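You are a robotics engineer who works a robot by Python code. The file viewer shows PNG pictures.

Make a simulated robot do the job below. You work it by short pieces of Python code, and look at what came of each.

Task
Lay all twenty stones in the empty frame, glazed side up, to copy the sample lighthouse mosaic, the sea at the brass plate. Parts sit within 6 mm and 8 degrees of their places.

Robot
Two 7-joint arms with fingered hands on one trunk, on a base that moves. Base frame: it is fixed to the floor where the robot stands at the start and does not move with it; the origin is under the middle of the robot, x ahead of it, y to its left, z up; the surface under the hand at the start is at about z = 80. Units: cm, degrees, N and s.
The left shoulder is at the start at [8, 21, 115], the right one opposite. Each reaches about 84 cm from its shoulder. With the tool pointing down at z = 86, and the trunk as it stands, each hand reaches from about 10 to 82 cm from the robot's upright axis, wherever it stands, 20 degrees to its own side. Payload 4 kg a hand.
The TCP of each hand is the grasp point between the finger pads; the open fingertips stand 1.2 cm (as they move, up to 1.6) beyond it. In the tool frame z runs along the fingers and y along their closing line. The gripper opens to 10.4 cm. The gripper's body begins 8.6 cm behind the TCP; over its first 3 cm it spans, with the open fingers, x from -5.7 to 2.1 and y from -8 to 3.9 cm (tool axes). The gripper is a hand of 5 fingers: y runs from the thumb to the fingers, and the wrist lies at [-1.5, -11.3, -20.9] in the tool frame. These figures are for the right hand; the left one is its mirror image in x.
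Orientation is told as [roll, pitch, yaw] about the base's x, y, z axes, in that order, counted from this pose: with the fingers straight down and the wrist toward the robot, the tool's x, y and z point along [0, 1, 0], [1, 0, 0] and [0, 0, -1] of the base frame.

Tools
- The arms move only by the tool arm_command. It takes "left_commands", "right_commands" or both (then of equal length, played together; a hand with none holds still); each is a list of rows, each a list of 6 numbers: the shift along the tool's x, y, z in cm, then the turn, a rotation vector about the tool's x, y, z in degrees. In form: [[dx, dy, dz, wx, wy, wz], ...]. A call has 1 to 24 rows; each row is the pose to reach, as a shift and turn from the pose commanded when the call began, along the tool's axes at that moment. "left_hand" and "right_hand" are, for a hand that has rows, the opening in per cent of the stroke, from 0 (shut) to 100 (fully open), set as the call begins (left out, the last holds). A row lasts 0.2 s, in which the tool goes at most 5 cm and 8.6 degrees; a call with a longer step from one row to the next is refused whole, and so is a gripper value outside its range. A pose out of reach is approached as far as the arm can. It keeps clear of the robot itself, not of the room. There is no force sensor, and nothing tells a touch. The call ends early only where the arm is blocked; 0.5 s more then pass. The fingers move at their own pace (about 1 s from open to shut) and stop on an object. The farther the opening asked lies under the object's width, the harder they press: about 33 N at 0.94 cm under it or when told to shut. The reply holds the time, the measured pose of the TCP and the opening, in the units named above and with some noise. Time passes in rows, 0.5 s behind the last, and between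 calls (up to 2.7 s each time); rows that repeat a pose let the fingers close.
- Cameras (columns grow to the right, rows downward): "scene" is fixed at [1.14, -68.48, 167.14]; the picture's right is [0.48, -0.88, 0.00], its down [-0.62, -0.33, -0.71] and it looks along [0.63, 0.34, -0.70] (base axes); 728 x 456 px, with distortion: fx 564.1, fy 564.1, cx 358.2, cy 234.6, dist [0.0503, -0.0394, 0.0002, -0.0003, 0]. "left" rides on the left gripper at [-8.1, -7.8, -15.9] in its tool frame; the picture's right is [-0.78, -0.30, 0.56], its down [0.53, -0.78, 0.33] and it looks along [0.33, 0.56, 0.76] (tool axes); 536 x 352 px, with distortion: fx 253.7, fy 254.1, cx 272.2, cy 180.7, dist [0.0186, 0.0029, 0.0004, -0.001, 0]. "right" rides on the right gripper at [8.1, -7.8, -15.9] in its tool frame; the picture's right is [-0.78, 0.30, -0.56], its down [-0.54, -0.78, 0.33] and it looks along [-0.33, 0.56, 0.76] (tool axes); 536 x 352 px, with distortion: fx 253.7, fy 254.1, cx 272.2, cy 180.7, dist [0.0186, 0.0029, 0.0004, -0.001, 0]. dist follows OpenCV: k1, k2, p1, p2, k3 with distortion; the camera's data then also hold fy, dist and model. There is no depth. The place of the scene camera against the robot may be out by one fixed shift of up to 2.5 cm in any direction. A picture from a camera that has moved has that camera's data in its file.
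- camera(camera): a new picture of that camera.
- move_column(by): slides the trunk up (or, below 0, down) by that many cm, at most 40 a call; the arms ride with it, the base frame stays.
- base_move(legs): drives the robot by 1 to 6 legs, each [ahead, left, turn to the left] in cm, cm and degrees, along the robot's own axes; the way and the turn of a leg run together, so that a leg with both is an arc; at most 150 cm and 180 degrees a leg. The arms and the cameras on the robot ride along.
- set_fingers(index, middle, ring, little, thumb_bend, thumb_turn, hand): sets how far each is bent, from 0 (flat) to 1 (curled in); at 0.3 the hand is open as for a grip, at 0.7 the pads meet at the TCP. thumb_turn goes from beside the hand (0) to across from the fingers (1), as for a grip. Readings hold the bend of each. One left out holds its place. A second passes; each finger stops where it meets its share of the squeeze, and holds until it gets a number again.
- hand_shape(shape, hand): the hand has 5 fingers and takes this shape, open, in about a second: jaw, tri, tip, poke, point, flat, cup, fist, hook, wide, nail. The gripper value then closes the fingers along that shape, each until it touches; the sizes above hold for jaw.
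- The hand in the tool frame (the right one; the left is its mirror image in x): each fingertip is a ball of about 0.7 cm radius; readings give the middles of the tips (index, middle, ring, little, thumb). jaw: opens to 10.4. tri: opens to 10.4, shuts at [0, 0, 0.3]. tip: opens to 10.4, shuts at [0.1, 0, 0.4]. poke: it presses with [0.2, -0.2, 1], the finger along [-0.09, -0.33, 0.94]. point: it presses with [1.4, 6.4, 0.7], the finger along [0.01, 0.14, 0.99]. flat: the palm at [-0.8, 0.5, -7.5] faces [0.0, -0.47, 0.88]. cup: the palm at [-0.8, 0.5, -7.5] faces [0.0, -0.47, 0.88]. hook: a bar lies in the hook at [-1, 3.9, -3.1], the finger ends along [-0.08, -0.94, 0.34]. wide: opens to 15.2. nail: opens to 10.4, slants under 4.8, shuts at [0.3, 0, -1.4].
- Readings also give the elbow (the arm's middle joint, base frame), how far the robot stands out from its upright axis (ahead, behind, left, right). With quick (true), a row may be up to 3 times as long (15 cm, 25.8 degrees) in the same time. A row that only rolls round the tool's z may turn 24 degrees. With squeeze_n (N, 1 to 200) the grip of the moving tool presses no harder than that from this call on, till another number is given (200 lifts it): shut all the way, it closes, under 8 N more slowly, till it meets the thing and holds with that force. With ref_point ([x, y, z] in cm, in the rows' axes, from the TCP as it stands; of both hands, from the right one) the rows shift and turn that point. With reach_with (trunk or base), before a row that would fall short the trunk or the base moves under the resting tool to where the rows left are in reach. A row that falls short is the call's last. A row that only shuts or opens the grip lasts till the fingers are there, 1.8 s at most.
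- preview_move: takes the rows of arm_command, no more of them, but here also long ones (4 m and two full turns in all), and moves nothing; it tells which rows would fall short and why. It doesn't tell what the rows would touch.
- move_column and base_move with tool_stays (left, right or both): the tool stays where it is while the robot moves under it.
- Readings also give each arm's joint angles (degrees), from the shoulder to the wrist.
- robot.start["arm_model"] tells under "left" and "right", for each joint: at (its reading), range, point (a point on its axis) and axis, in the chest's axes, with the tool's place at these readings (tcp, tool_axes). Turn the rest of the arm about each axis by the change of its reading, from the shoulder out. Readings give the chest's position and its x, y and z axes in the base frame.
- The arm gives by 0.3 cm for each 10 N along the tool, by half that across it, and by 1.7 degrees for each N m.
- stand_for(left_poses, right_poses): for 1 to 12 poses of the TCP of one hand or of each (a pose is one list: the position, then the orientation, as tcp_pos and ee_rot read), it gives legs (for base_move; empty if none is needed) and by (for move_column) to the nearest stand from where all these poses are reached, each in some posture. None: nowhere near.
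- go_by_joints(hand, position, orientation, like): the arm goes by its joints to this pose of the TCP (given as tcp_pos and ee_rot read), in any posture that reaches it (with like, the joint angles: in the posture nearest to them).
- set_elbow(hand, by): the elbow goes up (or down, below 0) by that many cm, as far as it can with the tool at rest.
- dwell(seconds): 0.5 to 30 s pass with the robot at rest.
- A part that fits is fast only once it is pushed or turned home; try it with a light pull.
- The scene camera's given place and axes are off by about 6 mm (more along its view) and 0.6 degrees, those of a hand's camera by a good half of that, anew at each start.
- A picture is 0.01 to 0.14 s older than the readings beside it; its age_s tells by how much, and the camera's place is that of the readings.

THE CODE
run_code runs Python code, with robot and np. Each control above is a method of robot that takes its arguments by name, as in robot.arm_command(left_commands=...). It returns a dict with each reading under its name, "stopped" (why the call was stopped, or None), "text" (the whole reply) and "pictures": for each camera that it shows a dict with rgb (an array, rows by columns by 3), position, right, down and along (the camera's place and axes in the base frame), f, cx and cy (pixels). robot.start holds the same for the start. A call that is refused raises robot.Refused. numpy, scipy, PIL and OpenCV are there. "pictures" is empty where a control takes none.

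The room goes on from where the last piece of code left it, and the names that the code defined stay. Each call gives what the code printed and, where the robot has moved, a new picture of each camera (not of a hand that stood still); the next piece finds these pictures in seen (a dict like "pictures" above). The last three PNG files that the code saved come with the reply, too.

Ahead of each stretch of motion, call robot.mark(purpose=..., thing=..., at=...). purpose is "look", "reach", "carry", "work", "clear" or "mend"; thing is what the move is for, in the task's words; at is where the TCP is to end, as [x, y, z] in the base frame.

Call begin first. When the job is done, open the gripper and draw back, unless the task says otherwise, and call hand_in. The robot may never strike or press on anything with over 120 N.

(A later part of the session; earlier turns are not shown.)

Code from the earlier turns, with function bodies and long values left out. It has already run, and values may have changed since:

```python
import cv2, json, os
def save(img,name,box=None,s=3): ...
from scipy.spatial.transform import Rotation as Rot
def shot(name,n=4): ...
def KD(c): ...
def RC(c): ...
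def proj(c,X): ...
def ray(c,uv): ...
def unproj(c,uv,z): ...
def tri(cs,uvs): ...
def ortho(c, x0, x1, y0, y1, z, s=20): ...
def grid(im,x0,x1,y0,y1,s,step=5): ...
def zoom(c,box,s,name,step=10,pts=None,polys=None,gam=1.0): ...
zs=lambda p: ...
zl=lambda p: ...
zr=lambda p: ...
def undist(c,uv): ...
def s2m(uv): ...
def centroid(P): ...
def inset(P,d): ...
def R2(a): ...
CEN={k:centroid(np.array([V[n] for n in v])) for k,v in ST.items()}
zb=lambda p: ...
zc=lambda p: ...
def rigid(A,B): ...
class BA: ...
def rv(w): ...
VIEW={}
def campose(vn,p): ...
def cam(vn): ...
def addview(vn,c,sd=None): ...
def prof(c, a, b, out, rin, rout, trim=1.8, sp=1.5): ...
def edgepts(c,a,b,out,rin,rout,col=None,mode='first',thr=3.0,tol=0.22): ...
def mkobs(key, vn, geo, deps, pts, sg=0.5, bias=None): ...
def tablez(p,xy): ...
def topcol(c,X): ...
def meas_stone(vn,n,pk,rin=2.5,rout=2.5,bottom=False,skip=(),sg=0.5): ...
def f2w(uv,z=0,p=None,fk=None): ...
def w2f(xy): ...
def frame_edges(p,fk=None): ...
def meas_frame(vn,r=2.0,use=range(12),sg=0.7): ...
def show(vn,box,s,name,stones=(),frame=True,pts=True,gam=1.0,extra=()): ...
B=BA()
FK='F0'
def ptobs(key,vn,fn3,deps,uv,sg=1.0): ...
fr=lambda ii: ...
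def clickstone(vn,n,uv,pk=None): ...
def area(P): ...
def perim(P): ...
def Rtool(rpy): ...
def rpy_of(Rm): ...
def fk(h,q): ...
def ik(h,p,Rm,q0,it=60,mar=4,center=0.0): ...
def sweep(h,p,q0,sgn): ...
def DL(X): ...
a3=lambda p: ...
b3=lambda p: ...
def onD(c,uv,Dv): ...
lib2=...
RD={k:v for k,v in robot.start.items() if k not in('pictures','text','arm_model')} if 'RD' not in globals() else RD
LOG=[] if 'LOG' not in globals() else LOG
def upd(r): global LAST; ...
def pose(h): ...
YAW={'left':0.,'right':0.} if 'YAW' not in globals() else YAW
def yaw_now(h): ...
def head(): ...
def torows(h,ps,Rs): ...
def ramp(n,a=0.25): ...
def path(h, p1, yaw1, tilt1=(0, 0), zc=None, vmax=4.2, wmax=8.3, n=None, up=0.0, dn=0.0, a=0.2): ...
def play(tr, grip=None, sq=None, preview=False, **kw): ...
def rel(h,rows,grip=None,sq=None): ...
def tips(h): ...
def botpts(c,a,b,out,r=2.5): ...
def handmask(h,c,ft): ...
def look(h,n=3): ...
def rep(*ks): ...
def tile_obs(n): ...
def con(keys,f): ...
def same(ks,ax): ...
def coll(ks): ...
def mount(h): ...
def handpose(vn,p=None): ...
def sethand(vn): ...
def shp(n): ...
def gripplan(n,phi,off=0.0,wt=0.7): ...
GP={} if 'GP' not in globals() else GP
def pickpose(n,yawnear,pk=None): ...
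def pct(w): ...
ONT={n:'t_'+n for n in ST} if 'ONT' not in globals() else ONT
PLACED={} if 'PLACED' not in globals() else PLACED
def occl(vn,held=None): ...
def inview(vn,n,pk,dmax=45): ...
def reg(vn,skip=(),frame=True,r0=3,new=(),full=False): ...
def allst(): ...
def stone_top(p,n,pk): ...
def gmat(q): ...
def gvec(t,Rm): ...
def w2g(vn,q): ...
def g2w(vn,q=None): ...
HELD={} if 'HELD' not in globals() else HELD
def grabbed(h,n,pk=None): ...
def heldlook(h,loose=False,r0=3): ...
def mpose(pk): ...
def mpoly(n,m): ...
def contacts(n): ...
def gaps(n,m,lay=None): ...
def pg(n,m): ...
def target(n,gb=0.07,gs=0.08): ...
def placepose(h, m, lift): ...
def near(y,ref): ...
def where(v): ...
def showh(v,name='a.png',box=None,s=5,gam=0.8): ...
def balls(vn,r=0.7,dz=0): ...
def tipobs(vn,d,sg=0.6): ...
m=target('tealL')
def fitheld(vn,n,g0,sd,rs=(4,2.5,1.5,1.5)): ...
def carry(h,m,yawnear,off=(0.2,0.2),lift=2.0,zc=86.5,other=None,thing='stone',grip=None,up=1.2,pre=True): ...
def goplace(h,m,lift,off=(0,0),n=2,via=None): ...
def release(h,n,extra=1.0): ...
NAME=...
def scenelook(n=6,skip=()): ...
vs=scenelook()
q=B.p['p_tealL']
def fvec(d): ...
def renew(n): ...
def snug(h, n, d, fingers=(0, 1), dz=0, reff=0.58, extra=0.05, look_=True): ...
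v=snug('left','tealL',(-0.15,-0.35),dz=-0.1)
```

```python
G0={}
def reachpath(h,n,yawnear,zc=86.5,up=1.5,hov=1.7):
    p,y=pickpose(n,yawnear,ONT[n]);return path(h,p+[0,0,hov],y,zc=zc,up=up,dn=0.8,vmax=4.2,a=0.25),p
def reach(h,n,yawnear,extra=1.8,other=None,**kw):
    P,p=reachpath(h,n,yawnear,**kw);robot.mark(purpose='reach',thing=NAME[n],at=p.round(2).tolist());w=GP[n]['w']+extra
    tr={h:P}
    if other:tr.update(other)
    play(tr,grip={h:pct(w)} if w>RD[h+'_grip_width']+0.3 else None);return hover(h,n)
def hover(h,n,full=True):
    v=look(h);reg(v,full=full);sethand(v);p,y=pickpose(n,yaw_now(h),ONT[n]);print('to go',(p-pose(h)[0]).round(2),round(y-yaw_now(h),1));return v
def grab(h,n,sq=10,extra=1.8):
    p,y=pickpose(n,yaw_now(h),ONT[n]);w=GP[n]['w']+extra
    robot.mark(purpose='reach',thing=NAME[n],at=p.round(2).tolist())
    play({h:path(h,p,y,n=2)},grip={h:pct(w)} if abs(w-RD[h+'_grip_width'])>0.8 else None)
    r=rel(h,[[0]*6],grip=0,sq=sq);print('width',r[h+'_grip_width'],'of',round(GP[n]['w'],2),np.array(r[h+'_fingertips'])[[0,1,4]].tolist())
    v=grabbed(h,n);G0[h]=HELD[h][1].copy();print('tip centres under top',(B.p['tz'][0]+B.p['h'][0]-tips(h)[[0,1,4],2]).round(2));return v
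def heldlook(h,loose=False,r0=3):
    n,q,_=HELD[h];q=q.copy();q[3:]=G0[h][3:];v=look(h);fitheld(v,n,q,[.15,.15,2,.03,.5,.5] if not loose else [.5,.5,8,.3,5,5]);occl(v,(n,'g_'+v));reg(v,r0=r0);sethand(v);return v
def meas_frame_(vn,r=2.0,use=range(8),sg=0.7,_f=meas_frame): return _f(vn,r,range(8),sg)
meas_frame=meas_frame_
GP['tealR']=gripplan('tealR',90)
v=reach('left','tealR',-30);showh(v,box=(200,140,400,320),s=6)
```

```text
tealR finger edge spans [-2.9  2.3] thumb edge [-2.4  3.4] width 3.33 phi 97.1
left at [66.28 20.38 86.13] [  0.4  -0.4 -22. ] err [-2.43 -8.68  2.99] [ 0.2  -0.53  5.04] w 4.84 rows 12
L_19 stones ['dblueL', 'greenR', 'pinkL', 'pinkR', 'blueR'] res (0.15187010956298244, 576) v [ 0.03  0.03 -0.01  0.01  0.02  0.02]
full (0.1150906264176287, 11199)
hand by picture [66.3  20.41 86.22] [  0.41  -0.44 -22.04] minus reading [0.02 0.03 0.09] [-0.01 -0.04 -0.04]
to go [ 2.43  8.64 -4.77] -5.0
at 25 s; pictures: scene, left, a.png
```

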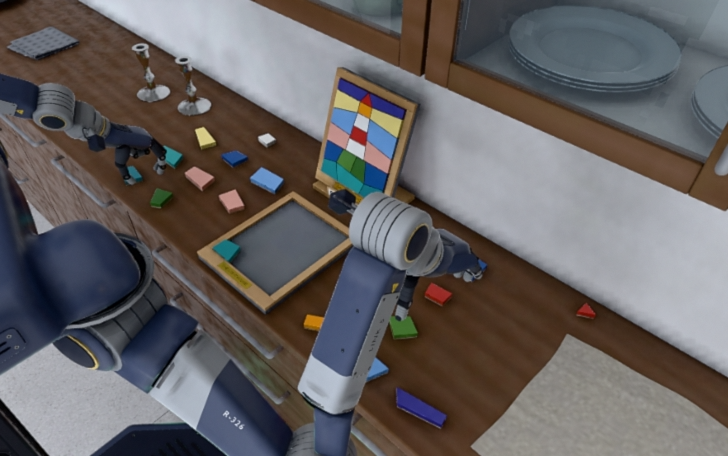

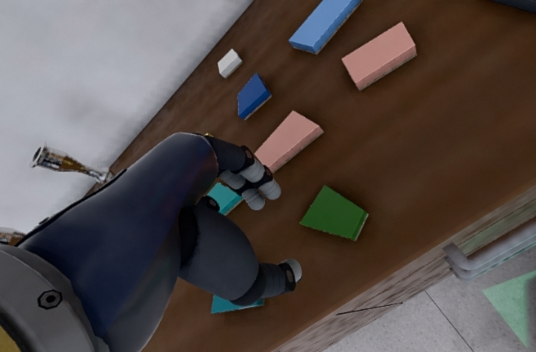

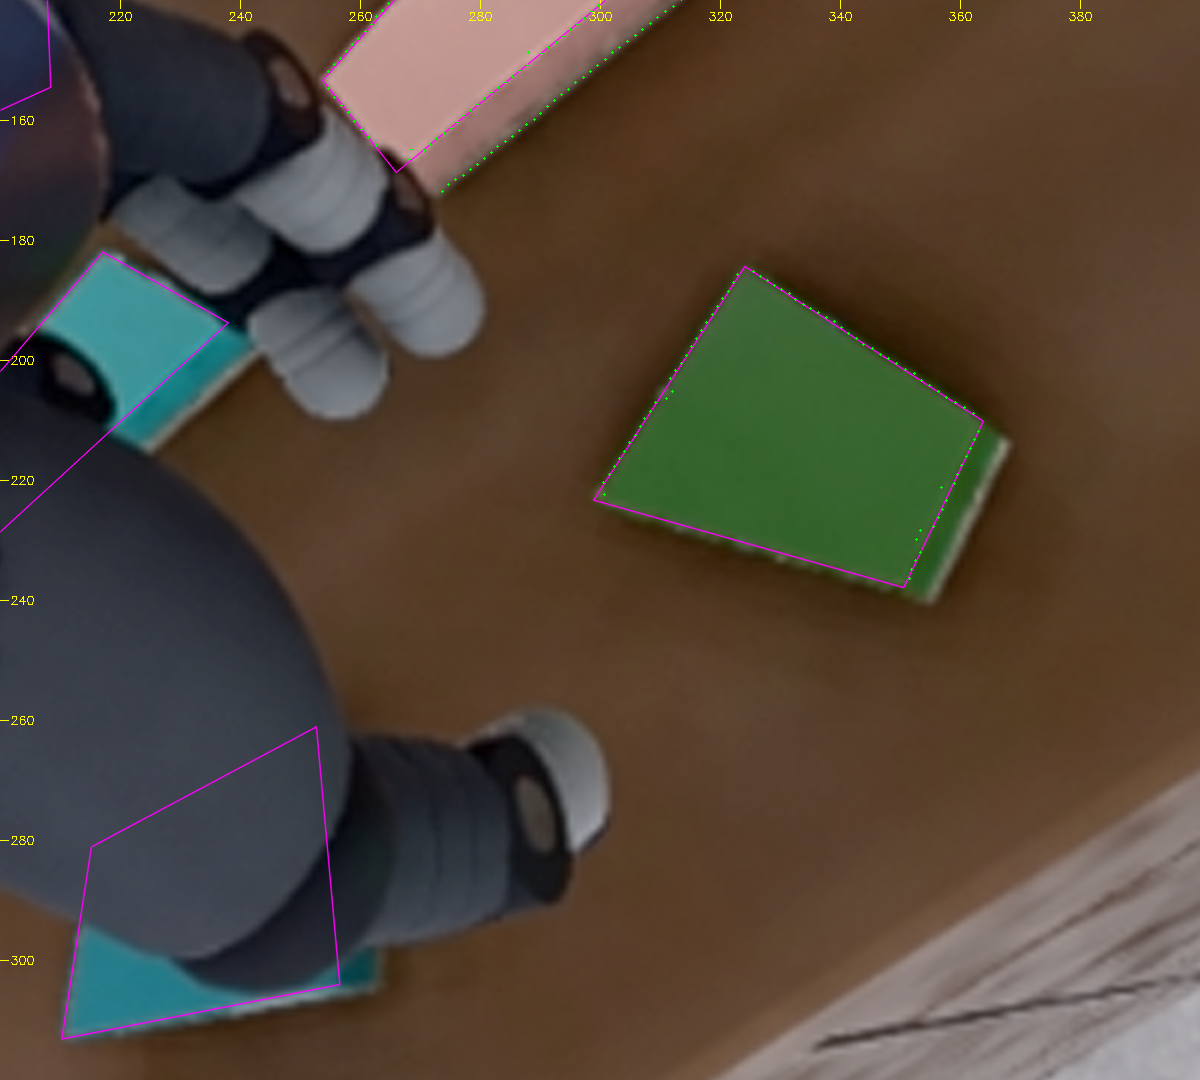

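```python
print(LAST['text']);print([ (k,v) for k,v in LAST.items() if k not in RD and k not in('text','pictures')])
for l in LOG[-14:]:print(l['t'],l['left_joint angles'],l['left_elbow'])
P,p=reachpath('left','tealR',-30,zc=None,up=0);print(play({'left':P},preview=True))
```

```text
t: 24.8
left_tcp_pos: [66.28, 20.38, 86.13]
left_ee_rot: [0.4, -0.4, -22.0]
left_grip_width: 4.84
left_shape: tri
left_bend: [0.52, 0.52, 0.95, 0.96, 0.52, 1.0]
left_fingertips: [[-0.85, 3.13, 0.47], [0.91, 3.06, 0.32], [2.49, -0.71, -5.5], [3.51, -0.79, -6.15], [-0.03, -3.13, 0.29]]
left_joint angles: [91.9, 103.8, -119.0, 119.7, -118.2, 24.2, -142.4]
left_elbow: [37.25, 43.4, 122.79]
left hand out of reach, approached as far as the arm can: row 9 (row 9: the arm would meet the robot's body; short by 2.9 cm and 2.0 degrees)
right_tcp_pos: [52.38, -52.89, 103.26]
right_ee_rot: [0.2, 0.1, -14.2]
right_grip_width: 10.36
right_shape: jaw
right_bend: [0.3, 0.3, 0.3, 0.3, 0.3, 0.97]
right_fingertips: [[0.58, 5.78, 0.32], [-1.1, 5.9, 0.34], [-2.74, 5.93, -0.05], [-4.33, 5.7, -1.88], [-0.03, -5.9, 0.21]]
right_joint angles: [71.6, 63.5, -38.4, 105.6, 60.9, -106.0, 6.0]
right_elbow: [23.35, -52.04, 99.83]
left joints allow a turn about the tool's z of: [0.0, -350.0]
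trunk travel left (down, up): [-52.2, 31.8]
robot x, y, heading: [19.95, -3.35, -14.2]
stands out: [51.2, 27.0, 56.4, 52.9]
chest position: [20.12, -3.44, 114.72]
chest axes: [[0.9692, -0.2462, -0.0016], [0.2462, 0.9692, 0.0], [0.0016, -0.0004, 1.0]]
[]
6.7 [39.1, 85.4, -114.1, 123.8, -137.0, 96.4, -50.2] [59.37, 29.17, 113.15]
7.6 [39.6, 83.6, -118.2, 121.6, -140.6, 93.4, -49.6] [58.92, 29.35, 112.35]
9.1 [39.6, 83.7, -118.1, 121.7, -140.5, 93.5, -49.6] [58.92, 29.35, 112.35]
11.0 [21.8, 87.8, -109.9, 120.9, -137.0, 88.7, -65.3] [62.38, 20.6, 113.91]
12.5 [39.4, 85.6, -116.4, 123.0, -138.4, 94.0, -50.2] [59.24, 29.43, 113.43]
13.4 [39.5, 83.1, -119.5, 121.6, -142.3, 92.1, -50.6] [59.23, 29.23, 112.47]
14.7 [39.5, 83.1, -119.5, 121.7, -142.2, 92.1, -50.6] [59.23, 29.23, 112.47]
15.8 [40.1, 86.1, -115.6, 123.6, -138.2, 93.4, -52.1] [59.08, 29.97, 113.38]
17.2 [21.1, 86.1, -112.4, 120.4, -139.9, 88.3, -65.0] [62.23, 20.06, 113.66]
17.9 [21.4, 85.1, -114.0, 120.0, -141.8, 87.9, -63.4] [62.47, 20.54, 112.94]
18.9 [20.8, 84.5, -114.7, 119.5, -142.4, 88.3, -62.5] [62.56, 19.97, 112.89]
20.4 [21.1, 84.5, -114.7, 119.5, -142.4, 88.0, -62.7] [62.35, 20.23, 113.23]
21.1 [20.5, 84.1, -115.0, 120.9, -142.8, 89.5, -61.0] [62.21, 20.06, 112.78]
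24.8 [91.9, 103.8, -119.0, 119.7, -118.2, 24.2, -142.4] [37.25, 43.4, 122.79]
left hand would fall short: row 2, 3 (row 2: the arm would meet the robot's body; short by 2.1 cm and 1.0 degrees; another posture of the arm reaches the last pose; with reach_with the robot looks for a place from which the rows are in reach)
left fingertips at the last pose, as now bent (base frame): [[70.9, 26.9, 82.9], [71.7, 28.4, 83.0], [69.1, 31.6, 88.8], [69.5, 32.6, 89.5], [65.7, 30.5, 83.0]]
at 25 s; pictures: scene
```

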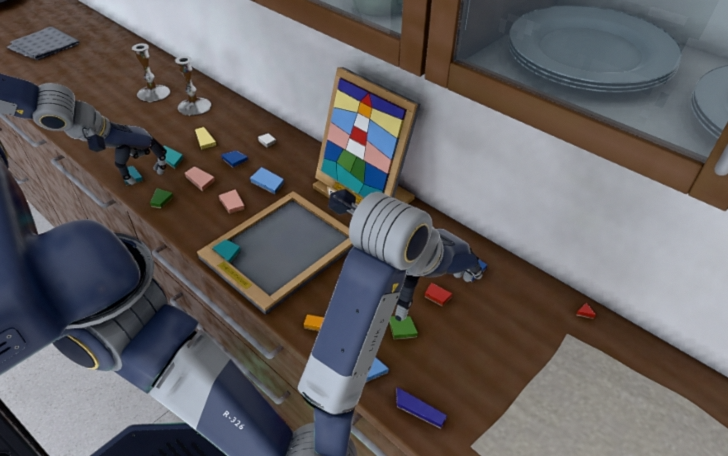

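```python
def tochest(p,Rm):
    C=np.array(RD['chest axes']).T;C=np.array(RD['chest axes']).T if abs(np.degrees(np.arctan2(C[1,0],C[0,0]))-head())<2 else C.T
    return C.T@(p-np.array(RD['chest position'])),C.T@Rm,C
q0=np.array(RD['left_joint angles']);p,Rt=pose('left');pc,Rc,C=tochest(p,Rt);print(pc,fk('left',q0)[0])
pp,y=pickpose('tealR',-30);ch=np.array(RD['chest position'])
for zt in(91,95):
  pc,Rc,_=tochest(np.r_[pp[:2],zt],Rtool([0,0,y]))
  for seed in([77,48,-51,105,49,-92,-2],[80,65,-70,110,60,-90,-20],[80,75,-80,110,80,-80,-30],[80,75,-60,110,-80,-80,-30]):
    q,ok=ik('left',pc,Rc,seed);print(zt,ok,q.round(),(C@fk('left',q)[2][3]+ch).round())
pc,Rc,_=tochest(np.r_[pp[:2],92],Rtool([0,0,y]));q1,ok=ik('left',pc,Rc,[77,55,-55,105,49,-92,-2]);print(q1.round(1))
for s in np.linspace(0,1,11):
    t,Rm,P,A=fk('left',q0+s*(q1-q0));print(DL(np.array([C@t+ch,C@P[5]+ch,C@P[3]+ch,C@(t+Rm@[-8.1,-7.8,-15.9])+ch])).tolist(),(C@Rm[:,2]).round(2))
```

```text
[ 38.93173744  34.48430077 -28.44030818] [ 38.68168491  34.53587164 -28.40769232]
91 True [ 89.  45. -50. 104.  62. -95. -25.] [36. 35. 92.]
91 True [ 97.  53. -63. 104.  70. -85. -21.] [34. 39. 96.]
91 True [102.  65. -76. 104.  79. -73. -17.] [ 32.  42. 102.]
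91 True [  -1.   78.   87.  104.  -44. -110. -108.] [ 61.   6. 109.]
95 True [ 87.  51. -46. 105.  66. -99. -20.] [38. 37. 95.]
95 True [ 94.  59. -58. 105.  74. -89. -17.] [36. 40. 98.]
95 True [100.  70. -71. 105.  83. -77. -14.] [ 33.  43. 104.]
95 True [  -0.   87.   85.  105.  -54. -110. -109.] [ 61.   6. 113.]
[ 91.2  48.2 -53.1 104.6  64.9 -93.3 -22.4]
[[-9.5, 35.1, 86.3], [-20.8, 37.9, 107.1], [-43.2, 50.3, 122.8], [-18.5, 28.0, 102.0]] [ 0.01  0.   -1.  ]
[[-3.9, 27.1, 92.8], [-19.2, 37.5, 107.9], [-43.3, 51.0, 119.7], [-14.1, 27.4, 109.4]] [ 0.06 -0.56 -0.83]
[[1.1, 24.2, 103.0], [-17.9, 37.3, 108.9], [-43.3, 51.4, 116.6], [-11.4, 31.3, 116.1]] [ 0.19 -0.91 -0.37]
[[4.5, 27.6, 113.4], [-16.9, 37.5, 110.1], [-43.3, 51.4, 113.5], [-10.6, 38.2, 119.5]] [ 0.36 -0.91  0.2 ]
[[5.6, 35.9, 120.6], [-16.2, 38.1, 111.2], [-43.3, 51.1, 110.4], [-11.4, 45.3, 118.6]] [ 0.51 -0.55  0.66]
[[4.6, 46.4, 122.1], [-15.9, 39.0, 112.3], [-43.2, 50.5, 107.3], [-12.9, 49.9, 114.2]] [0.6  0.02 0.8 ]
[[2.1, 55.2, 117.8], [-16.0, 40.3, 113.2], [-43.1, 49.6, 104.3], [-14.3, 50.6, 108.4]] [0.61 0.55 0.57]
[[-0.8, 59.5, 109.5], [-16.4, 42.0, 113.8], [-43.0, 48.3, 101.4], [-15.3, 47.8, 104.1]] [0.52 0.85 0.08]
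[[-3.5, 58.1, 100.6], [-17.2, 43.8, 114.0], [-42.9, 46.8, 98.7], [-16.1, 43.3, 102.7]] [ 0.38  0.8  -0.47]
[[-6.1, 52.1, 94.2], [-18.3, 45.9, 113.7], [-42.7, 45.0, 96.1], [-16.9, 39.5, 104.4]] [ 0.2   0.46 -0.86]
[[-9.0, 44.0, 92.0], [-19.8, 47.9, 112.9], [-42.5, 43.0, 93.8], [-18.4, 37.8, 107.9]] [-0.  0. -1.]
at 25 s; pictures: none, as the robot has not moved
```

```python
def prev(h,wps):
    # wps: list of (x,y,z,yaw); yaw steps cut below 100 deg
    y0=yaw_now(h);p0=pose(h)[0];P=[];lab=[]
    for i,w in enumerate(wps):
        w=np.array(w,float);k=int(abs(w[3]-y0)//100)+1
        for j in range(1,k+1):P.append(np.r_[p0+(w[:3]-p0)*j/k,0,0,y0+(w[3]-y0)*j/k]);lab.append(i)
        p0,y0=w[:3],w[3]
    P=np.array(P);t=robot.preview_move(**{h+'_commands':torows(h,P[:,:3],[Rtool(x) for x in P[:,3:]])})['text'];print('rows->wp',dict(zip(range(1,len(lab)+1),lab)),t.split('fingertips')[0][:-5])
def wpick(n,phi,yawnear,dz=0):
    import io,contextlib
    with contextlib.redirect_stdout(io.StringIO()):g=gripplan(n,phi)
    q=B.p[ONT[n]];return np.r_[q[:2]+R2(q[2])@g['c'],81.45+dz,near(q[2]+g['phi'],yawnear)]
def wplace(n,phi,yawnear,dz=0):
    import io,contextlib
    with contextlib.redirect_stdout(io.StringIO()):g=gripplan(n,phi)
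    return np.r_[f2w(CEN[n]+g['c'],83.3+dz),near(B.p[FK][2]+g['phi'],yawnear)]
YAW['left']=-22
print('A');prev('left',[wpick('tealM',270,0,4),wpick('tealM',270,0),wplace('tealM',270,166,3),wplace('tealM',270,166),wpick('tealR',90,335,4),wpick('tealR',90,335),wplace('tealR',90,346)])
print('B');prev('left',[wpick('tealR',270,155,4),wpick('tealR',270,155),wplace('tealR',270,166,3),wplace('tealR',270,166),wpick('tealM',90,175,4),wpick('tealM',90,175),wplace('tealM',90,346)])
```

```text
A
rows->wp {1: 0, 2: 1, 3: 2, 4: 2, 5: 3, 6: 4, 7: 4, 8: 5, 9: 6} left hand would fall short: row 4, 5, 6, 7, 8 (row 4: the arm would meet the robot's body; short by 10.2 cm and 125.0 degrees; another posture of the arm reaches the last pose; with reach_with the robot looks for a place from which the rows are in reach)

B
rows->wp {1: 0, 2: 0, 3: 1, 4: 2, 5: 3, 6: 4, 7: 5, 8: 6, 9: 6} left hand would fall short: row 4, 5, 6, 7, 8, 9 (row 4: the arm would meet the robot's body; short by 20.1 cm and 136.0 degrees; another posture of the arm reaches the last pose; with reach_with the robot looks for a place from which the rows are in reach)
at 25 s; pictures: scene
```

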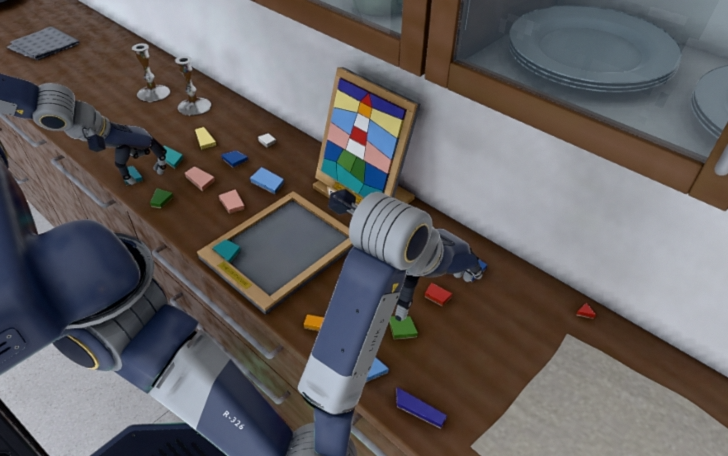

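```python
def torows(h,ps,Rs,base=None):
    p0,R0=base or pose(h);out=[];w0=np.zeros(3)
    for p,Rm in zip(ps,Rs):
        w=Rot.from_matrix(R0.T@Rm).as_rotvec(degrees=True);a=np.linalg.norm(w)+1e-9
        w=min((w*(1+k*360/a) for k in(0,-1,1,-2)),key=lambda x:np.linalg.norm(x-w0));w0=w
        out.append(np.r_[R0.T@(p-p0),w].round(4).tolist())
    return out
src=lib2[lib2.index('def play'):lib2.index('def rel')].replace("[np.r_[R0.T@(x[:3]-p0),Rot.from_matrix(R0.T@Rtool(x[3:])).as_rotvec(degrees=True)].round(4).tolist() for x in v]","torows(h,v[:,:3],[Rtool(x) for x in v[:,3:]],base[h])").replace("        if r.get('stopped'):break","        bad=[l for l in r['text'].split('\\n') if 'out of reach' in l or 'short by' in l or 'blocked' in l]\n        if bad or r.get('stopped'):\n            for h in tr:YAW[h]=float(tr[h][np.argmin(np.linalg.norm(tr[h][:,:3]-pose(h)[0],axis=1)),5])\n            raise RuntimeError(str(bad)+str(r.get('stopped')))")
exec(src)
def prev(h,wps):
    y0=yaw_now(h);p0=pose(h)[0];P=[];lab=[]
    for i,w in enumerate(wps):
        w=np.array(w,float);k=int(abs(w[3]-y0)//100)+1
        for j in range(1,k+1):P.append(np.r_[p0+(w[:3]-p0)*j/k,0,0,y0+(w[3]-y0)*j/k]);lab.append(i)
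        p0,y0=w[:3],w[3]
    P=np.array(P);t=robot.preview_move(**{h+'_commands':torows(h,P[:,:3],[Rtool(x) for x in P[:,3:]],(pose(h)[0],Rtool([0,0,yaw_now(h)])))})['text'];print('rows->wp',dict(zip(range(1,len(lab)+1),lab)),t.split('fingertips')[0][:-5])
print('A');prev('left',[wpick('tealM',270,0,4),wpick('tealM',270,0),wplace('tealM',270,166,3),wplace('tealM',270,166),wpick('tealR',90,335,4),wpick('tealR',90,335),wplace('tealR',90,346)])
print('B');prev('left',[wpick('tealR',270,155,4),wpick('tealR',270,155),wplace('tealR',270,166,3),wplace('tealR',270,166),wpick('tealM',90,175,4),wpick('tealM',90,175),wplace('tealM',90,346)])
```

```text
A
rows->wp {1: 0, 2: 1, 3: 2, 4: 2, 5: 3, 6: 4, 7: 4, 8: 5, 9: 6} left hand would fall short: row 9 (row 9: joint 1, 7 at its end (1 is at the shoulder); short by 45.7 cm and 18.0 degrees; another posture of the arm reaches the last pose; with reach_with the robot looks for a place from which the rows are in reach)

B
rows->wp {1: 0, 2: 0, 3: 1, 4: 2, 5: 3, 6: 4, 7: 5, 8: 6, 9: 6} left hand would fall short: row 9 (row 9: joint 5, 7 at its end (1 is at the shoulder); short by 7.3 cm and 28.0 degrees; another posture of the arm reaches the last pose; with reach_with the robot looks for a place from which the rows are in reach)
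at 25 s; pictures: scene
```

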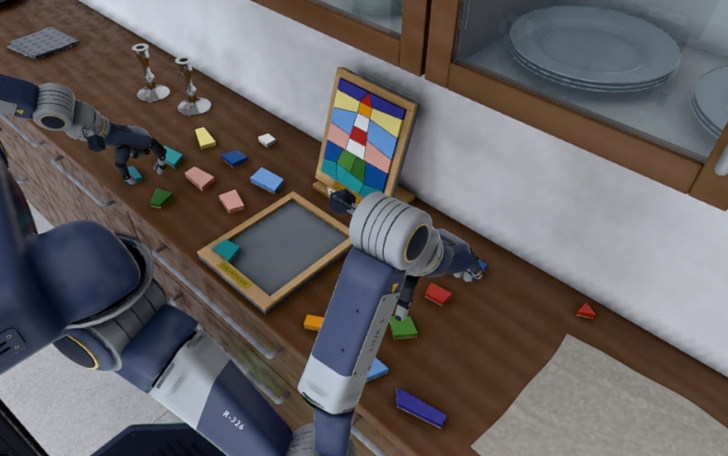

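```python
def both(h,n,phi,yp,yq,pre=()):
    a,b=wpick(n,phi,yp),wplace(n,phi,yq);print(n,phi,a.round(),b.round(),end=' ')
    prev(h,list(pre)+[a+[0,0,4,0],a,a+[0,0,4,0],b+[0,0,3,0],b])
pre=[wplace('tealL',90,0,4)]
for n,phi,yp,yq in[('tealR',270,155,166),('tealR',180,60,76),('tealM',270,0,166),('dblueL',270,-17,166),('dblueL',0,73,256),('greenR',270,14,166),('pinkL',90,-28,-14),('pinkL',180,62,76),('pinkR',270,-8,166),('pinkR',0,82,256),('blueR',0,90,256),('white1',90,-21,-14),('yellowR',90,-32,-14),('yellowR',180,58,76)]:both('left',n,phi,yp,yq,pre)
```

```text
tealR 270 [ 69.  29.  81. 149.] [ 56. -20.  83. 168.] rows->wp {1: 0, 2: 1, 3: 1, 4: 2, 5: 3, 6: 4, 7: 5} every row is in reach

tealR 180 [69. 29. 81. 45.] [ 56. -20.  83.  65.] rows->wp {1: 0, 2: 1, 3: 2, 4: 3, 5: 4, 6: 5} every row is in reach

tealM 270 [79. 26. 81. -8.] [ 58. -13.  83. 163.] rows->wp {1: 0, 2: 1, 3: 2, 4: 3, 5: 4, 6: 4, 7: 5} every row is in reach

dblueL 270 [ 86.  12.  81. -11.] [ 63.  -8.  83. 174.] rows->wp {1: 0, 2: 1, 3: 2, 4: 3, 5: 4, 6: 4, 7: 5} every row is in reach

dblueL 0 [86. 12. 81. 58.] [ 63.  -8.  83. 243.] rows->wp {1: 0, 2: 1, 3: 2, 4: 3, 5: 4, 6: 4, 7: 5} every row is in reach

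greenR 270 [66. 17. 81.  8.] [ 61. -16.  83. 160.] rows->wp {1: 0, 2: 1, 3: 2, 4: 3, 5: 4, 6: 4, 7: 5} every row is in reach

pinkL 90 [ 73.   2.  81. -33.] [ 67. -10.  83. -19.] rows->wp {1: 0, 2: 1, 3: 2, 4: 3, 5: 4, 6: 5} every row is in reach

pinkL 180 [73.  2. 81. 59.] [ 67. -10.  83.  73.] rows->wp {1: 0, 2: 1, 3: 2, 4: 3, 5: 4, 6: 5} every row is in reach

pinkR 270 [ 76.  14.  81. -11.] [ 64. -21.  83. 162.] rows->wp {1: 0, 2: 1, 3: 2, 4: 3, 5: 4, 6: 4, 7: 5} every row is in reach

pinkR 0 [76. 14. 81. 84.] [ 64. -21.  83. 257.] rows->wp {1: 0, 2: 1, 3: 2, 4: 3, 5: 4, 6: 4, 7: 5} every row is in reach

blueR 0 [83. -0. 81. 92.] [ 68. -22.  83. 257.] rows->wp {1: 0, 2: 1, 3: 2, 4: 3, 5: 4, 6: 4, 7: 5} left hand would fall short: row 5, 6 (row 5: joint 4, 6 at its end (1 is at the shoulder); short by 6.9 cm and 45.0 degrees; another posture of the arm reaches the last pose; with reach_with the robot looks for a place from which the rows are in reach)

white1 90 [ 96.   9.  81. -21.] [ 71. -16.  83. -15.] rows->wp {1: 0, 2: 1, 3: 2, 4: 3, 5: 4, 6: 5} left hand would fall short: row 3 (row 3: joint 7 at its end (1 is at the shoulder); short by 3.9 cm and 1.0 degrees; another posture of the arm reaches the last pose; with reach_with the robot looks for a place from which the rows are in reach)

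yellowR 90 [ 89.  24.  81. -32.] [ 72. -23.  83. -13.] rows->wp {1: 0, 2: 1, 3: 2, 4: 3, 5: 4, 6: 5} left hand would fall short: row 2, 3, 4, 5 (row 2: joint 7 at its end (1 is at the shoulder); short by 8.8 cm and 6.0 degrees; another posture of the arm reaches the last pose; with reach_with the robot looks for a place from which the rows are in reach)

yellowR 180 [89. 24. 81. 57.] [ 72. -23.  83.  75.] rows->wp {1: 0, 2: 1, 3: 2, 4: 3, 5: 4, 6: 5} every row is in reach
at 25 s; pictures: scene
```

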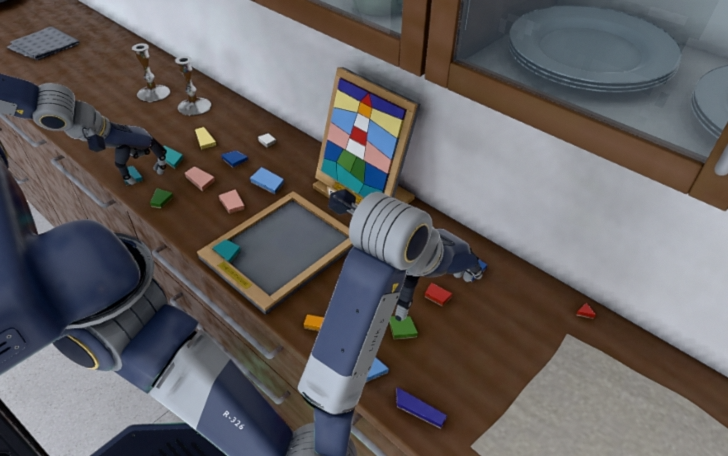

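```python
_play=play
def play(tr,grip=None,sq=None,preview=False,check=True,**kw):
    if preview:return _play(tr,preview=True)
    if check and max(len(v) for v in tr.values())>3:
        t=_play(tr,preview=True)
        if 'every row is in reach' not in t: raise RuntimeError('PREVIEW '+t)
    return _play(tr,grip,sq,**kw)
sethand('L_19')
GP['tealR']=gripplan('tealR',180,off=0.35,wt=0.6)
v=reach('left','tealR',45,up=0,zc=86);print(RD['left_joint angles']);showh(v,box=(200,140,400,320),s=6)
```

```text
hand by picture [66.3  20.41 86.22] [  0.41  -0.44 -22.04] minus reading [0.02 0.03 0.09] [-0.01 -0.04 -0.04]
tealR finger edge spans [-1.2  1.8] thumb edge [-2.9  0.9] width 5.52 phi 171.0
left at [68.38 29.2  83.26] [ 0.3  0.1 46.6] err [-0.11 -0.12  0.11] [ 0.13  0.29 -0.33] w 7.46 rows 11
L_20 stones ['tealM', 'tealR'] res (0.18970036695016446, 292) v [ 0.05 -0.05  0.01  0.02  0.09 -0.02]
full (0.11555493254485749, 11491)
hand by picture [68.45 29.15 83.25] [ 0.1   0.02 46.61] minus reading [ 0.07 -0.05 -0.01] [-0.08 -0.2   0.01]
to go [-0.    0.16 -1.78] -0.1
[86.4, 83.1, -110.1, 114.1, -142.7, 79.2, -79.4]
at 27 s; pictures: scene, left, a.png
```

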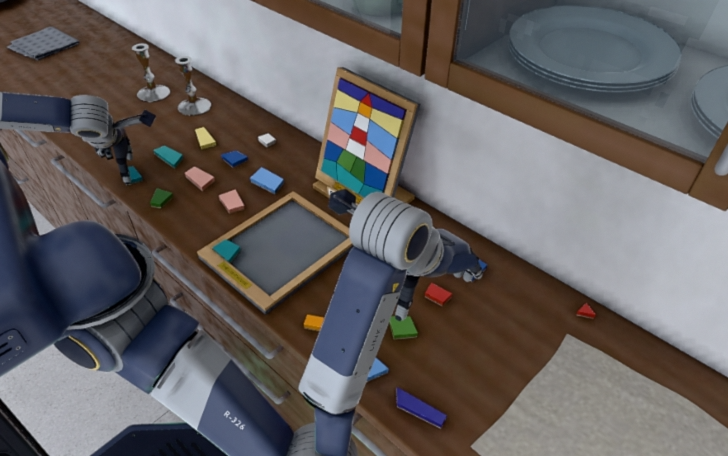

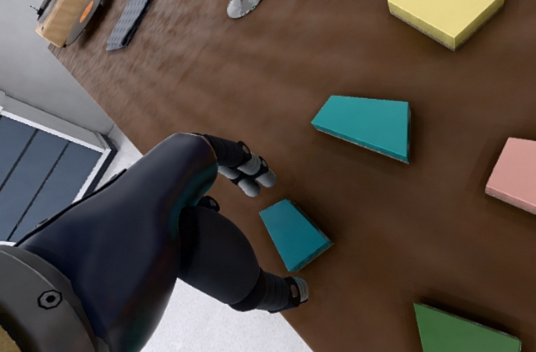

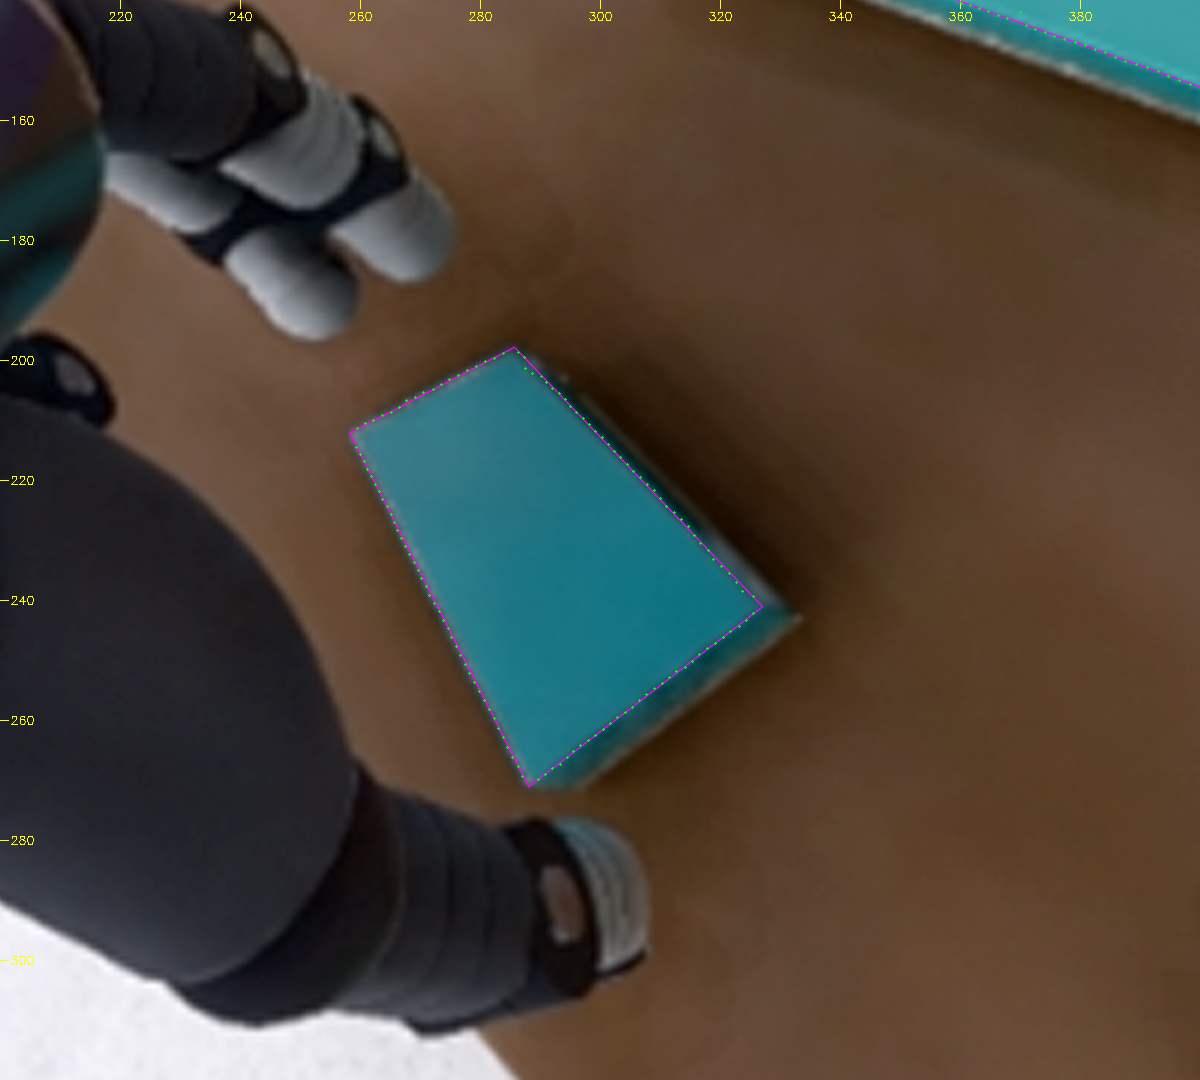

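```python
v=grab('left','tealR');showh(v,'b.png',box=(220,160,380,310),s=5)
assert RD['left_grip_width']>GP['tealR']['w']-0.9
m=target('tealR')
carry('left',m,65,off=(-0.2,0.2),lift=1.7,thing=NAME['tealR'])
v=heldlook('left');where(v);showh(v,box=(200,140,400,320),s=6)
```

```text
left at [68.36 29.51 81.38] [ 0.3  0.1 46.5] err [-0.08  0.2  -0.09] [0.13 0.29 0.02] w 7.46 rows 2
width 4.9 of 5.52 [[-0.81, 3.03, 0.43], [0.73, 3.1, 0.44], [0.02, -3.5, 0.29]]
L_21 stones ['tealM'] res (0.11221027836076254, 247) v [ 0.02 -0.06  0.05  0.1   0.06 -0.04]
held tealR [  -0.14   -0.28 -170.99   -0.11   -0.21    0.08] change [0.01 0.05 0.19 0.   0.07 0.15] sd [0.01 0.01 0.18 0.02 0.18 0.17] [  0.2 140. ]
hand by picture [68.54 29.39 81.53] [ 0.28  0.08 46.61] minus reading [ 0.18 -0.12  0.17] [ 0.01 -0.03  0.11]
tip centres under top [0.33 0.33 0.18]
tealR off [ 0.07 -0.    0.02] B:rim(0.07,0.07) R:rim(0.08,0.08)
left at [ 55.35 -19.31  84.39] [-0.2 -0.1 66.4] err [-0.44 -0.07  0.07] [-0.14 -0.39 -0.1 ] w 4.88 rows 20
held tealR [  -0.17   -0.34 -171.19   -0.12   -0.26    0.31] change [-0.02 -0.06 -0.2  -0.02 -0.04  0.23] sd [0.01 0.01 0.18 0.03 0.36 0.27] [  0.19 140.  ]
L_22 stones ['pinkL', 'tealL'] res (0.14497623278832544, 291) v [-0.   -0.04  0.02  0.08 -0.02 -0.07]
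hand by picture [ 55.4  -19.46  84.39] [-0.25 -0.15 66.48] minus reading [ 0.05 -0.15  0.  ] [ 0.03 -0.07  0.08]
tealR off [ 0.21 -0.07 -0.21] B:rim(0.02,-0.00) R:rim(-0.05,-0.07)
  underside over floor 1.76 tilt -0.3 -0.4 tips over stones [0.75 0.74 0.88]
at 36 s; pictures: scene, left, b.png, a.png
```

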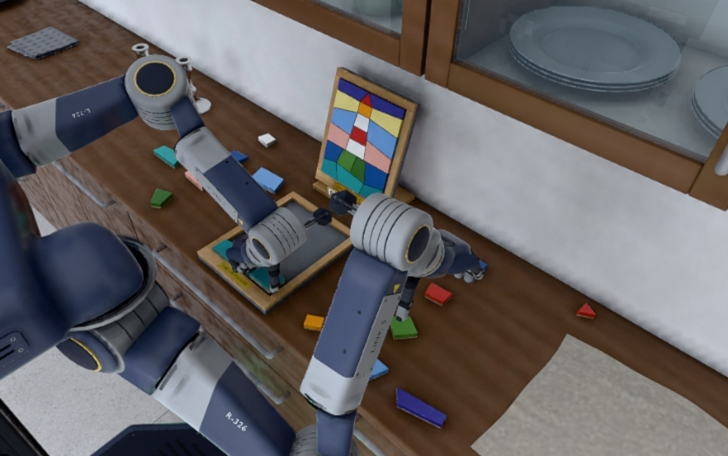

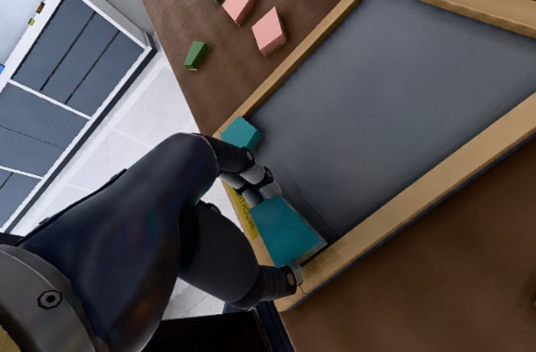

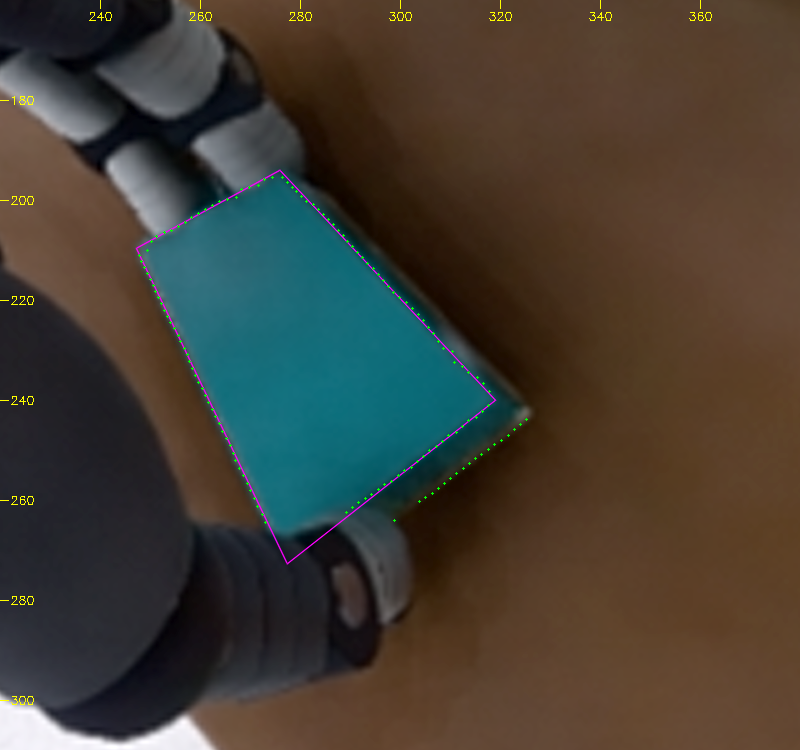

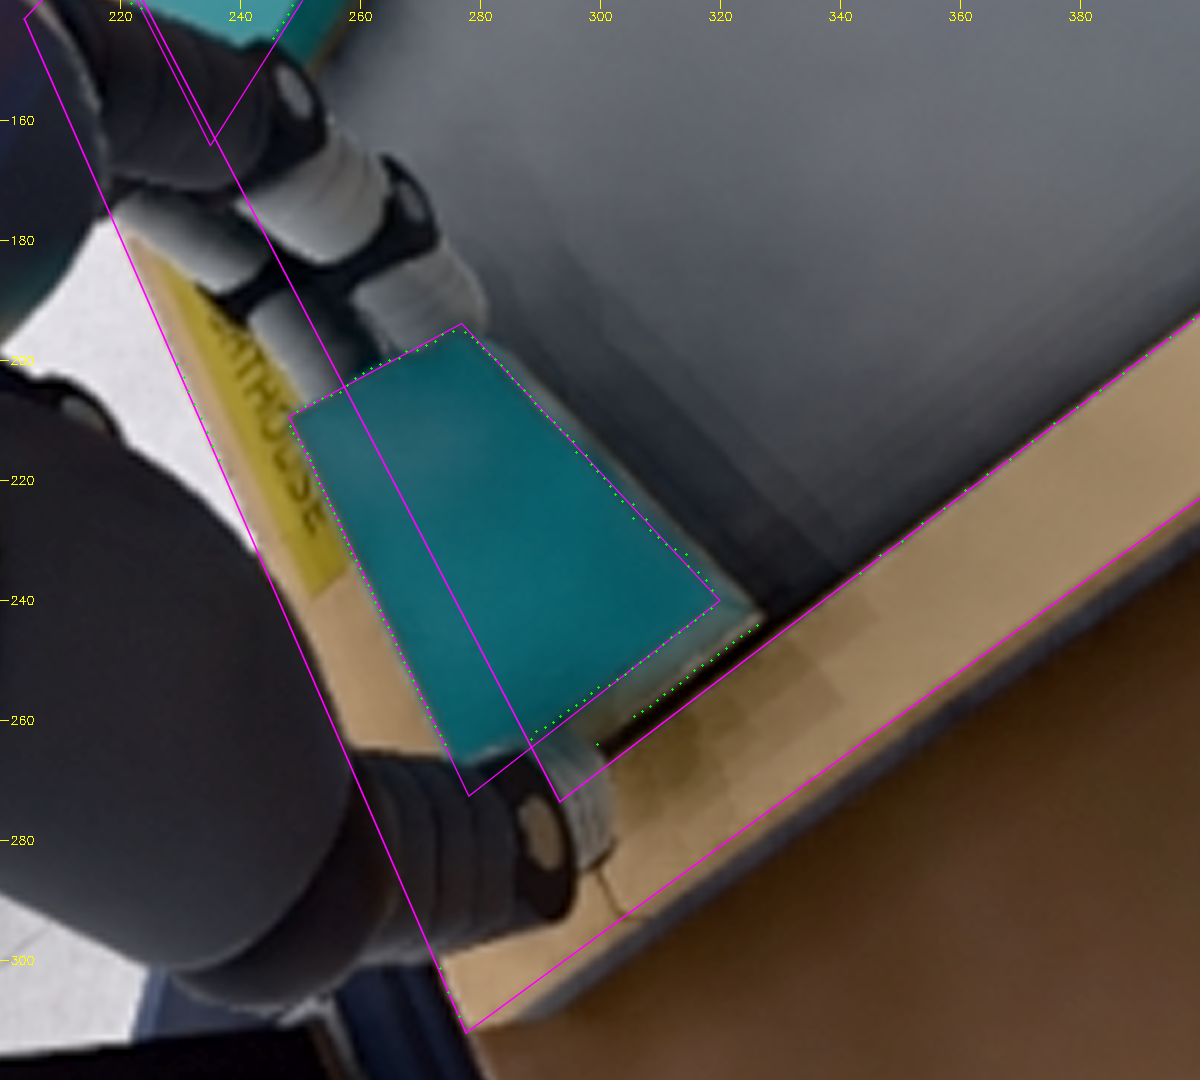

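```python
TGT={}
_play2=play
def play(tr,grip=None,sq=None,preview=False,check=True,**kw):
    if preview:return _play(tr,preview=True)
    tr={h:np.array(v,float) for h,v in tr.items()};tg={h:(v[-1,:3].copy(),len(v)) for h,v in tr.items()}
    for h,v in tr.items():
        if h in TGT and TGT[h][1]>3 and len(v)<=3:
            e=pose(h)[0]-TGT[h][0]
            if np.linalg.norm(e)<0.8:v[:,:3]+=0.35*e
    r=_play2(tr,grip,sq,False,check,**kw);TGT.update(tg);return r
TGT['left']=(np.array([55.79,-19.24,84.32]),20)
def goplace(h,m,lift,off=(0,0),n=2,via=None,sq=None):
    p,e=placepose(h,m+np.r_[off,0],lift);y=near(e[2],yaw_now(h))
    if via is None: P=path(h,p,y,e[:2],n=n)
    else:
        P=[]
        for o,l in via:
            p1,e1=placepose(h,m+np.r_[o,0],l);P.append(np.r_[p1,e1[:2],y])
        P=np.array(P+[np.r_[p,e[:2],y]])
    play({h:P},sq=sq);v=heldlook(h);where(v);return v
v=goplace('left',m,0.55,(-0.17,0.17),via=[((-0.2,0.2),1.2)],sq=4);print(RD['left_fingertips']);showh(v,box=(200,140,400,320),s=6)
```

```text
left at [ 55.64 -19.19  83.41] [ 0.5 -0.1 66.8] err [0.08 0.11 0.2 ] [-0.09  0.31  0.1 ] w 4.95 rows 2
held tealR [  -0.14   -0.31 -170.64   -0.15   -1.1     0.36] change [ 0.02  0.04  0.56 -0.05 -0.88  0.29] sd [0.01 0.01 0.18 0.03 0.36 0.29] [  0.32 117.  ]
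L_23 stones ['pinkL', 'tealL'] res (0.1425824520828872, 246) v [ 0.04  0.03 -0.01  0.03  0.06 -0.05]
hand by picture [ 55.68 -19.24  83.31] [ 0.36 -0.09 66.89] minus reading [ 0.04 -0.05 -0.1 ] [-0.06 -0.12  0.09]
tealR off [-0.11  0.12  0.77] B:rim(0.15,0.22) R:rim(0.24,0.29)
  underside over floor 0.64 tilt -0.5 -0.6 tips over stones [-0.29 -0.34 -0.2 ]
[[-0.87, 2.99, 0.38], [0.92, 3.13, 0.44], [2.51, -0.39, -6.49], [3.7, -0.51, -6.98], [0.02, -3.5, 0.29]]
at 36 s; pictures: scene, left, a.png
```

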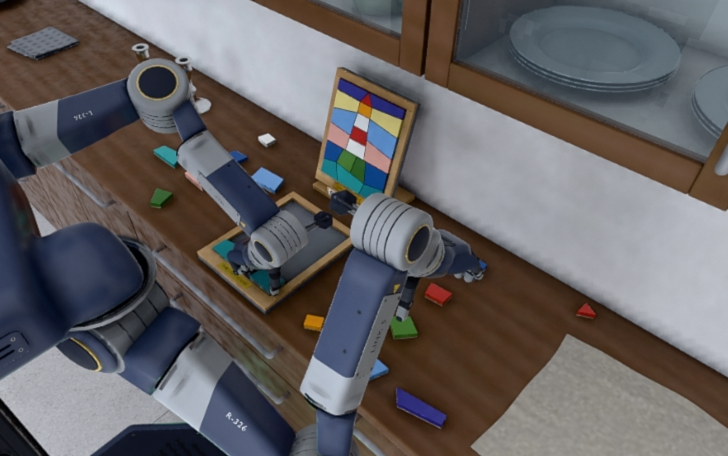

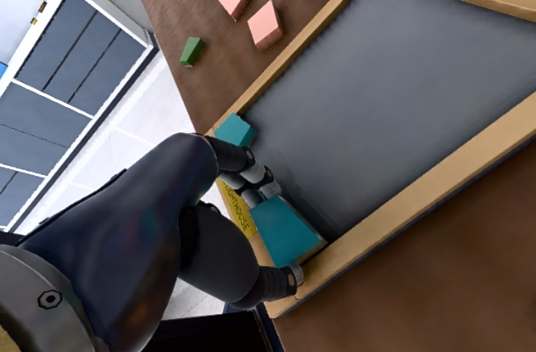

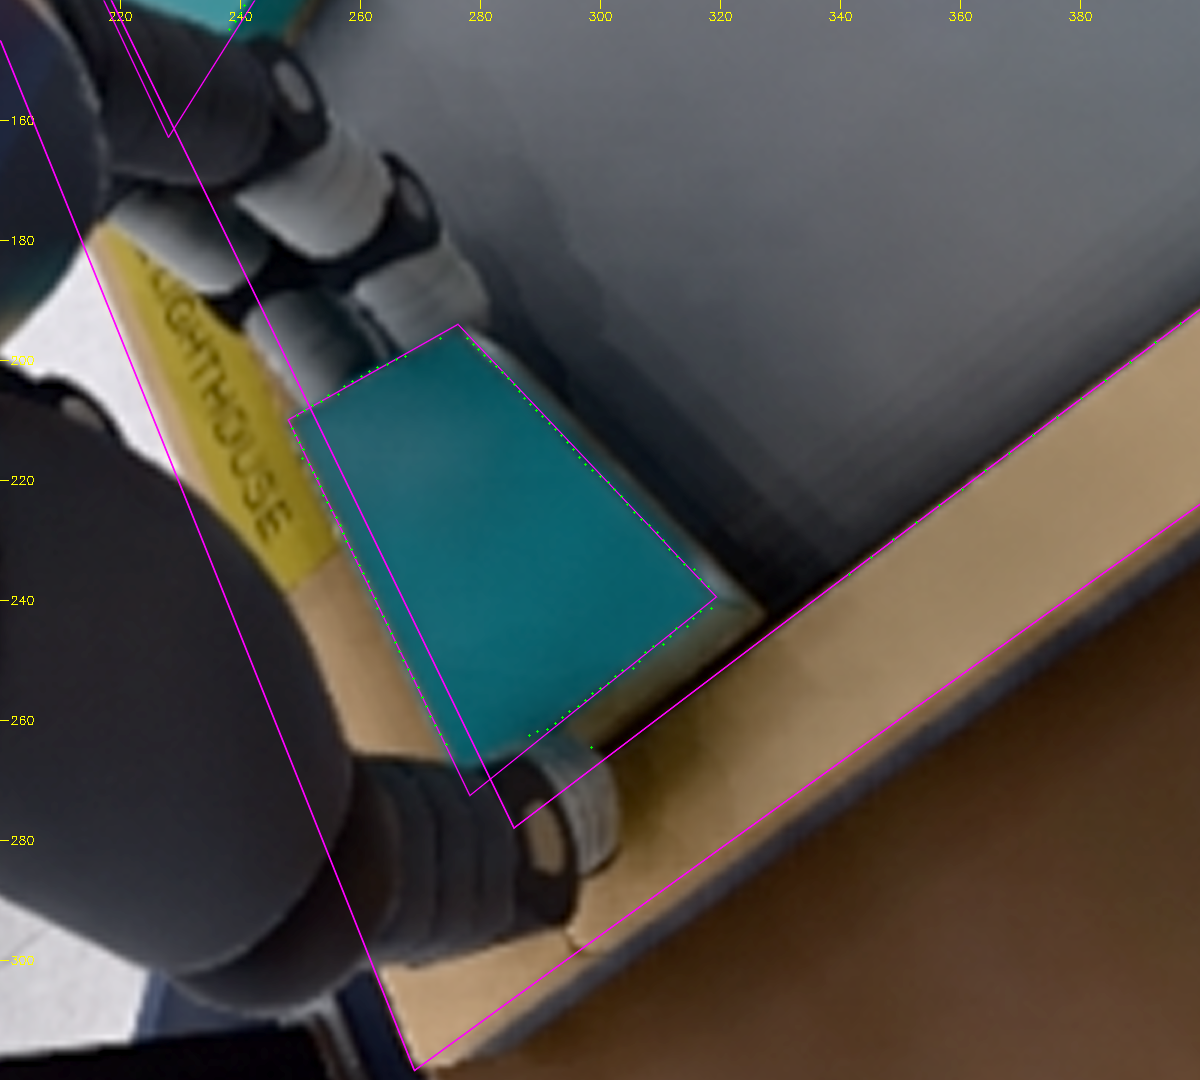

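```python
def placepose(h,m,lift):
    n,q,_=HELD[h];q=q.copy()
    if np.hypot(q[4],q[5])<2.0:q[4:]=0
    a,A=gmat(q);Rw=rv([0,0,m[2]+B.p[FK][2]]);RH=Rw@A.T
    t=f2w(m[:2],B.p['fz'][0]+B.p['h'][0]+lift)-RH@a;e=Rot.from_matrix(RH).as_euler('xyz',degrees=True);return t,e
v=goplace('left',m,0.42,(0.08,-0.06),via=[((0,0.02),0.42)])
v=release('left','tealR');showh(v,box=(200,140,400,320),s=6)
```

```text
left at [ 55.63 -19.23  83.07] [ 0.2  0.2 66.3] err [ 0.19  0.21 -0.01] [-0.1   0.26  0.16] w 4.99 rows 2
held tealR [  -0.15   -0.34 -170.56   -0.14   -0.63    0.19] change [-0.01 -0.03  0.08 -0.04 -0.41  0.11] sd [0.01 0.01 0.18 0.03 0.36 0.28] [  0.27 128.  ]
L_24 stones ['pinkL', 'tealL'] res (0.15652497893665762, 240) v [ 0.05  0.02 -0.02 -0.    0.04 -0.06]
hand by picture [ 55.62 -19.35  83.18] [-0.08  0.2  66.42] minus reading [-0.01 -0.12  0.11] [-0.12 -0.26  0.12]
tealR off [0.03 0.12 0.37] B:rim(0.18,0.21) R:rim(0.11,0.13)
  underside over floor 0.53 tilt -0.6 -0.5 tips over stones [-0.42 -0.48 -0.27]
L_25 stones ['pinkL', 'tealL', 'tealR'] res (0.1741739003523995, 380) v [ 0.02  0.01 -0.02 -0.03 -0.02 -0.11]
hand by picture [ 55.55 -19.44  83.16] [ 0.09  0.29 66.41] minus reading [0.15 0.02 0.11] [-0.17 -0.16  0.11]
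tealR off [-0.   -0.02  0.35] B:rim(0.03,0.07) R:rim(0.14,0.17)
at 39 s; pictures: scene, left, a.png
```

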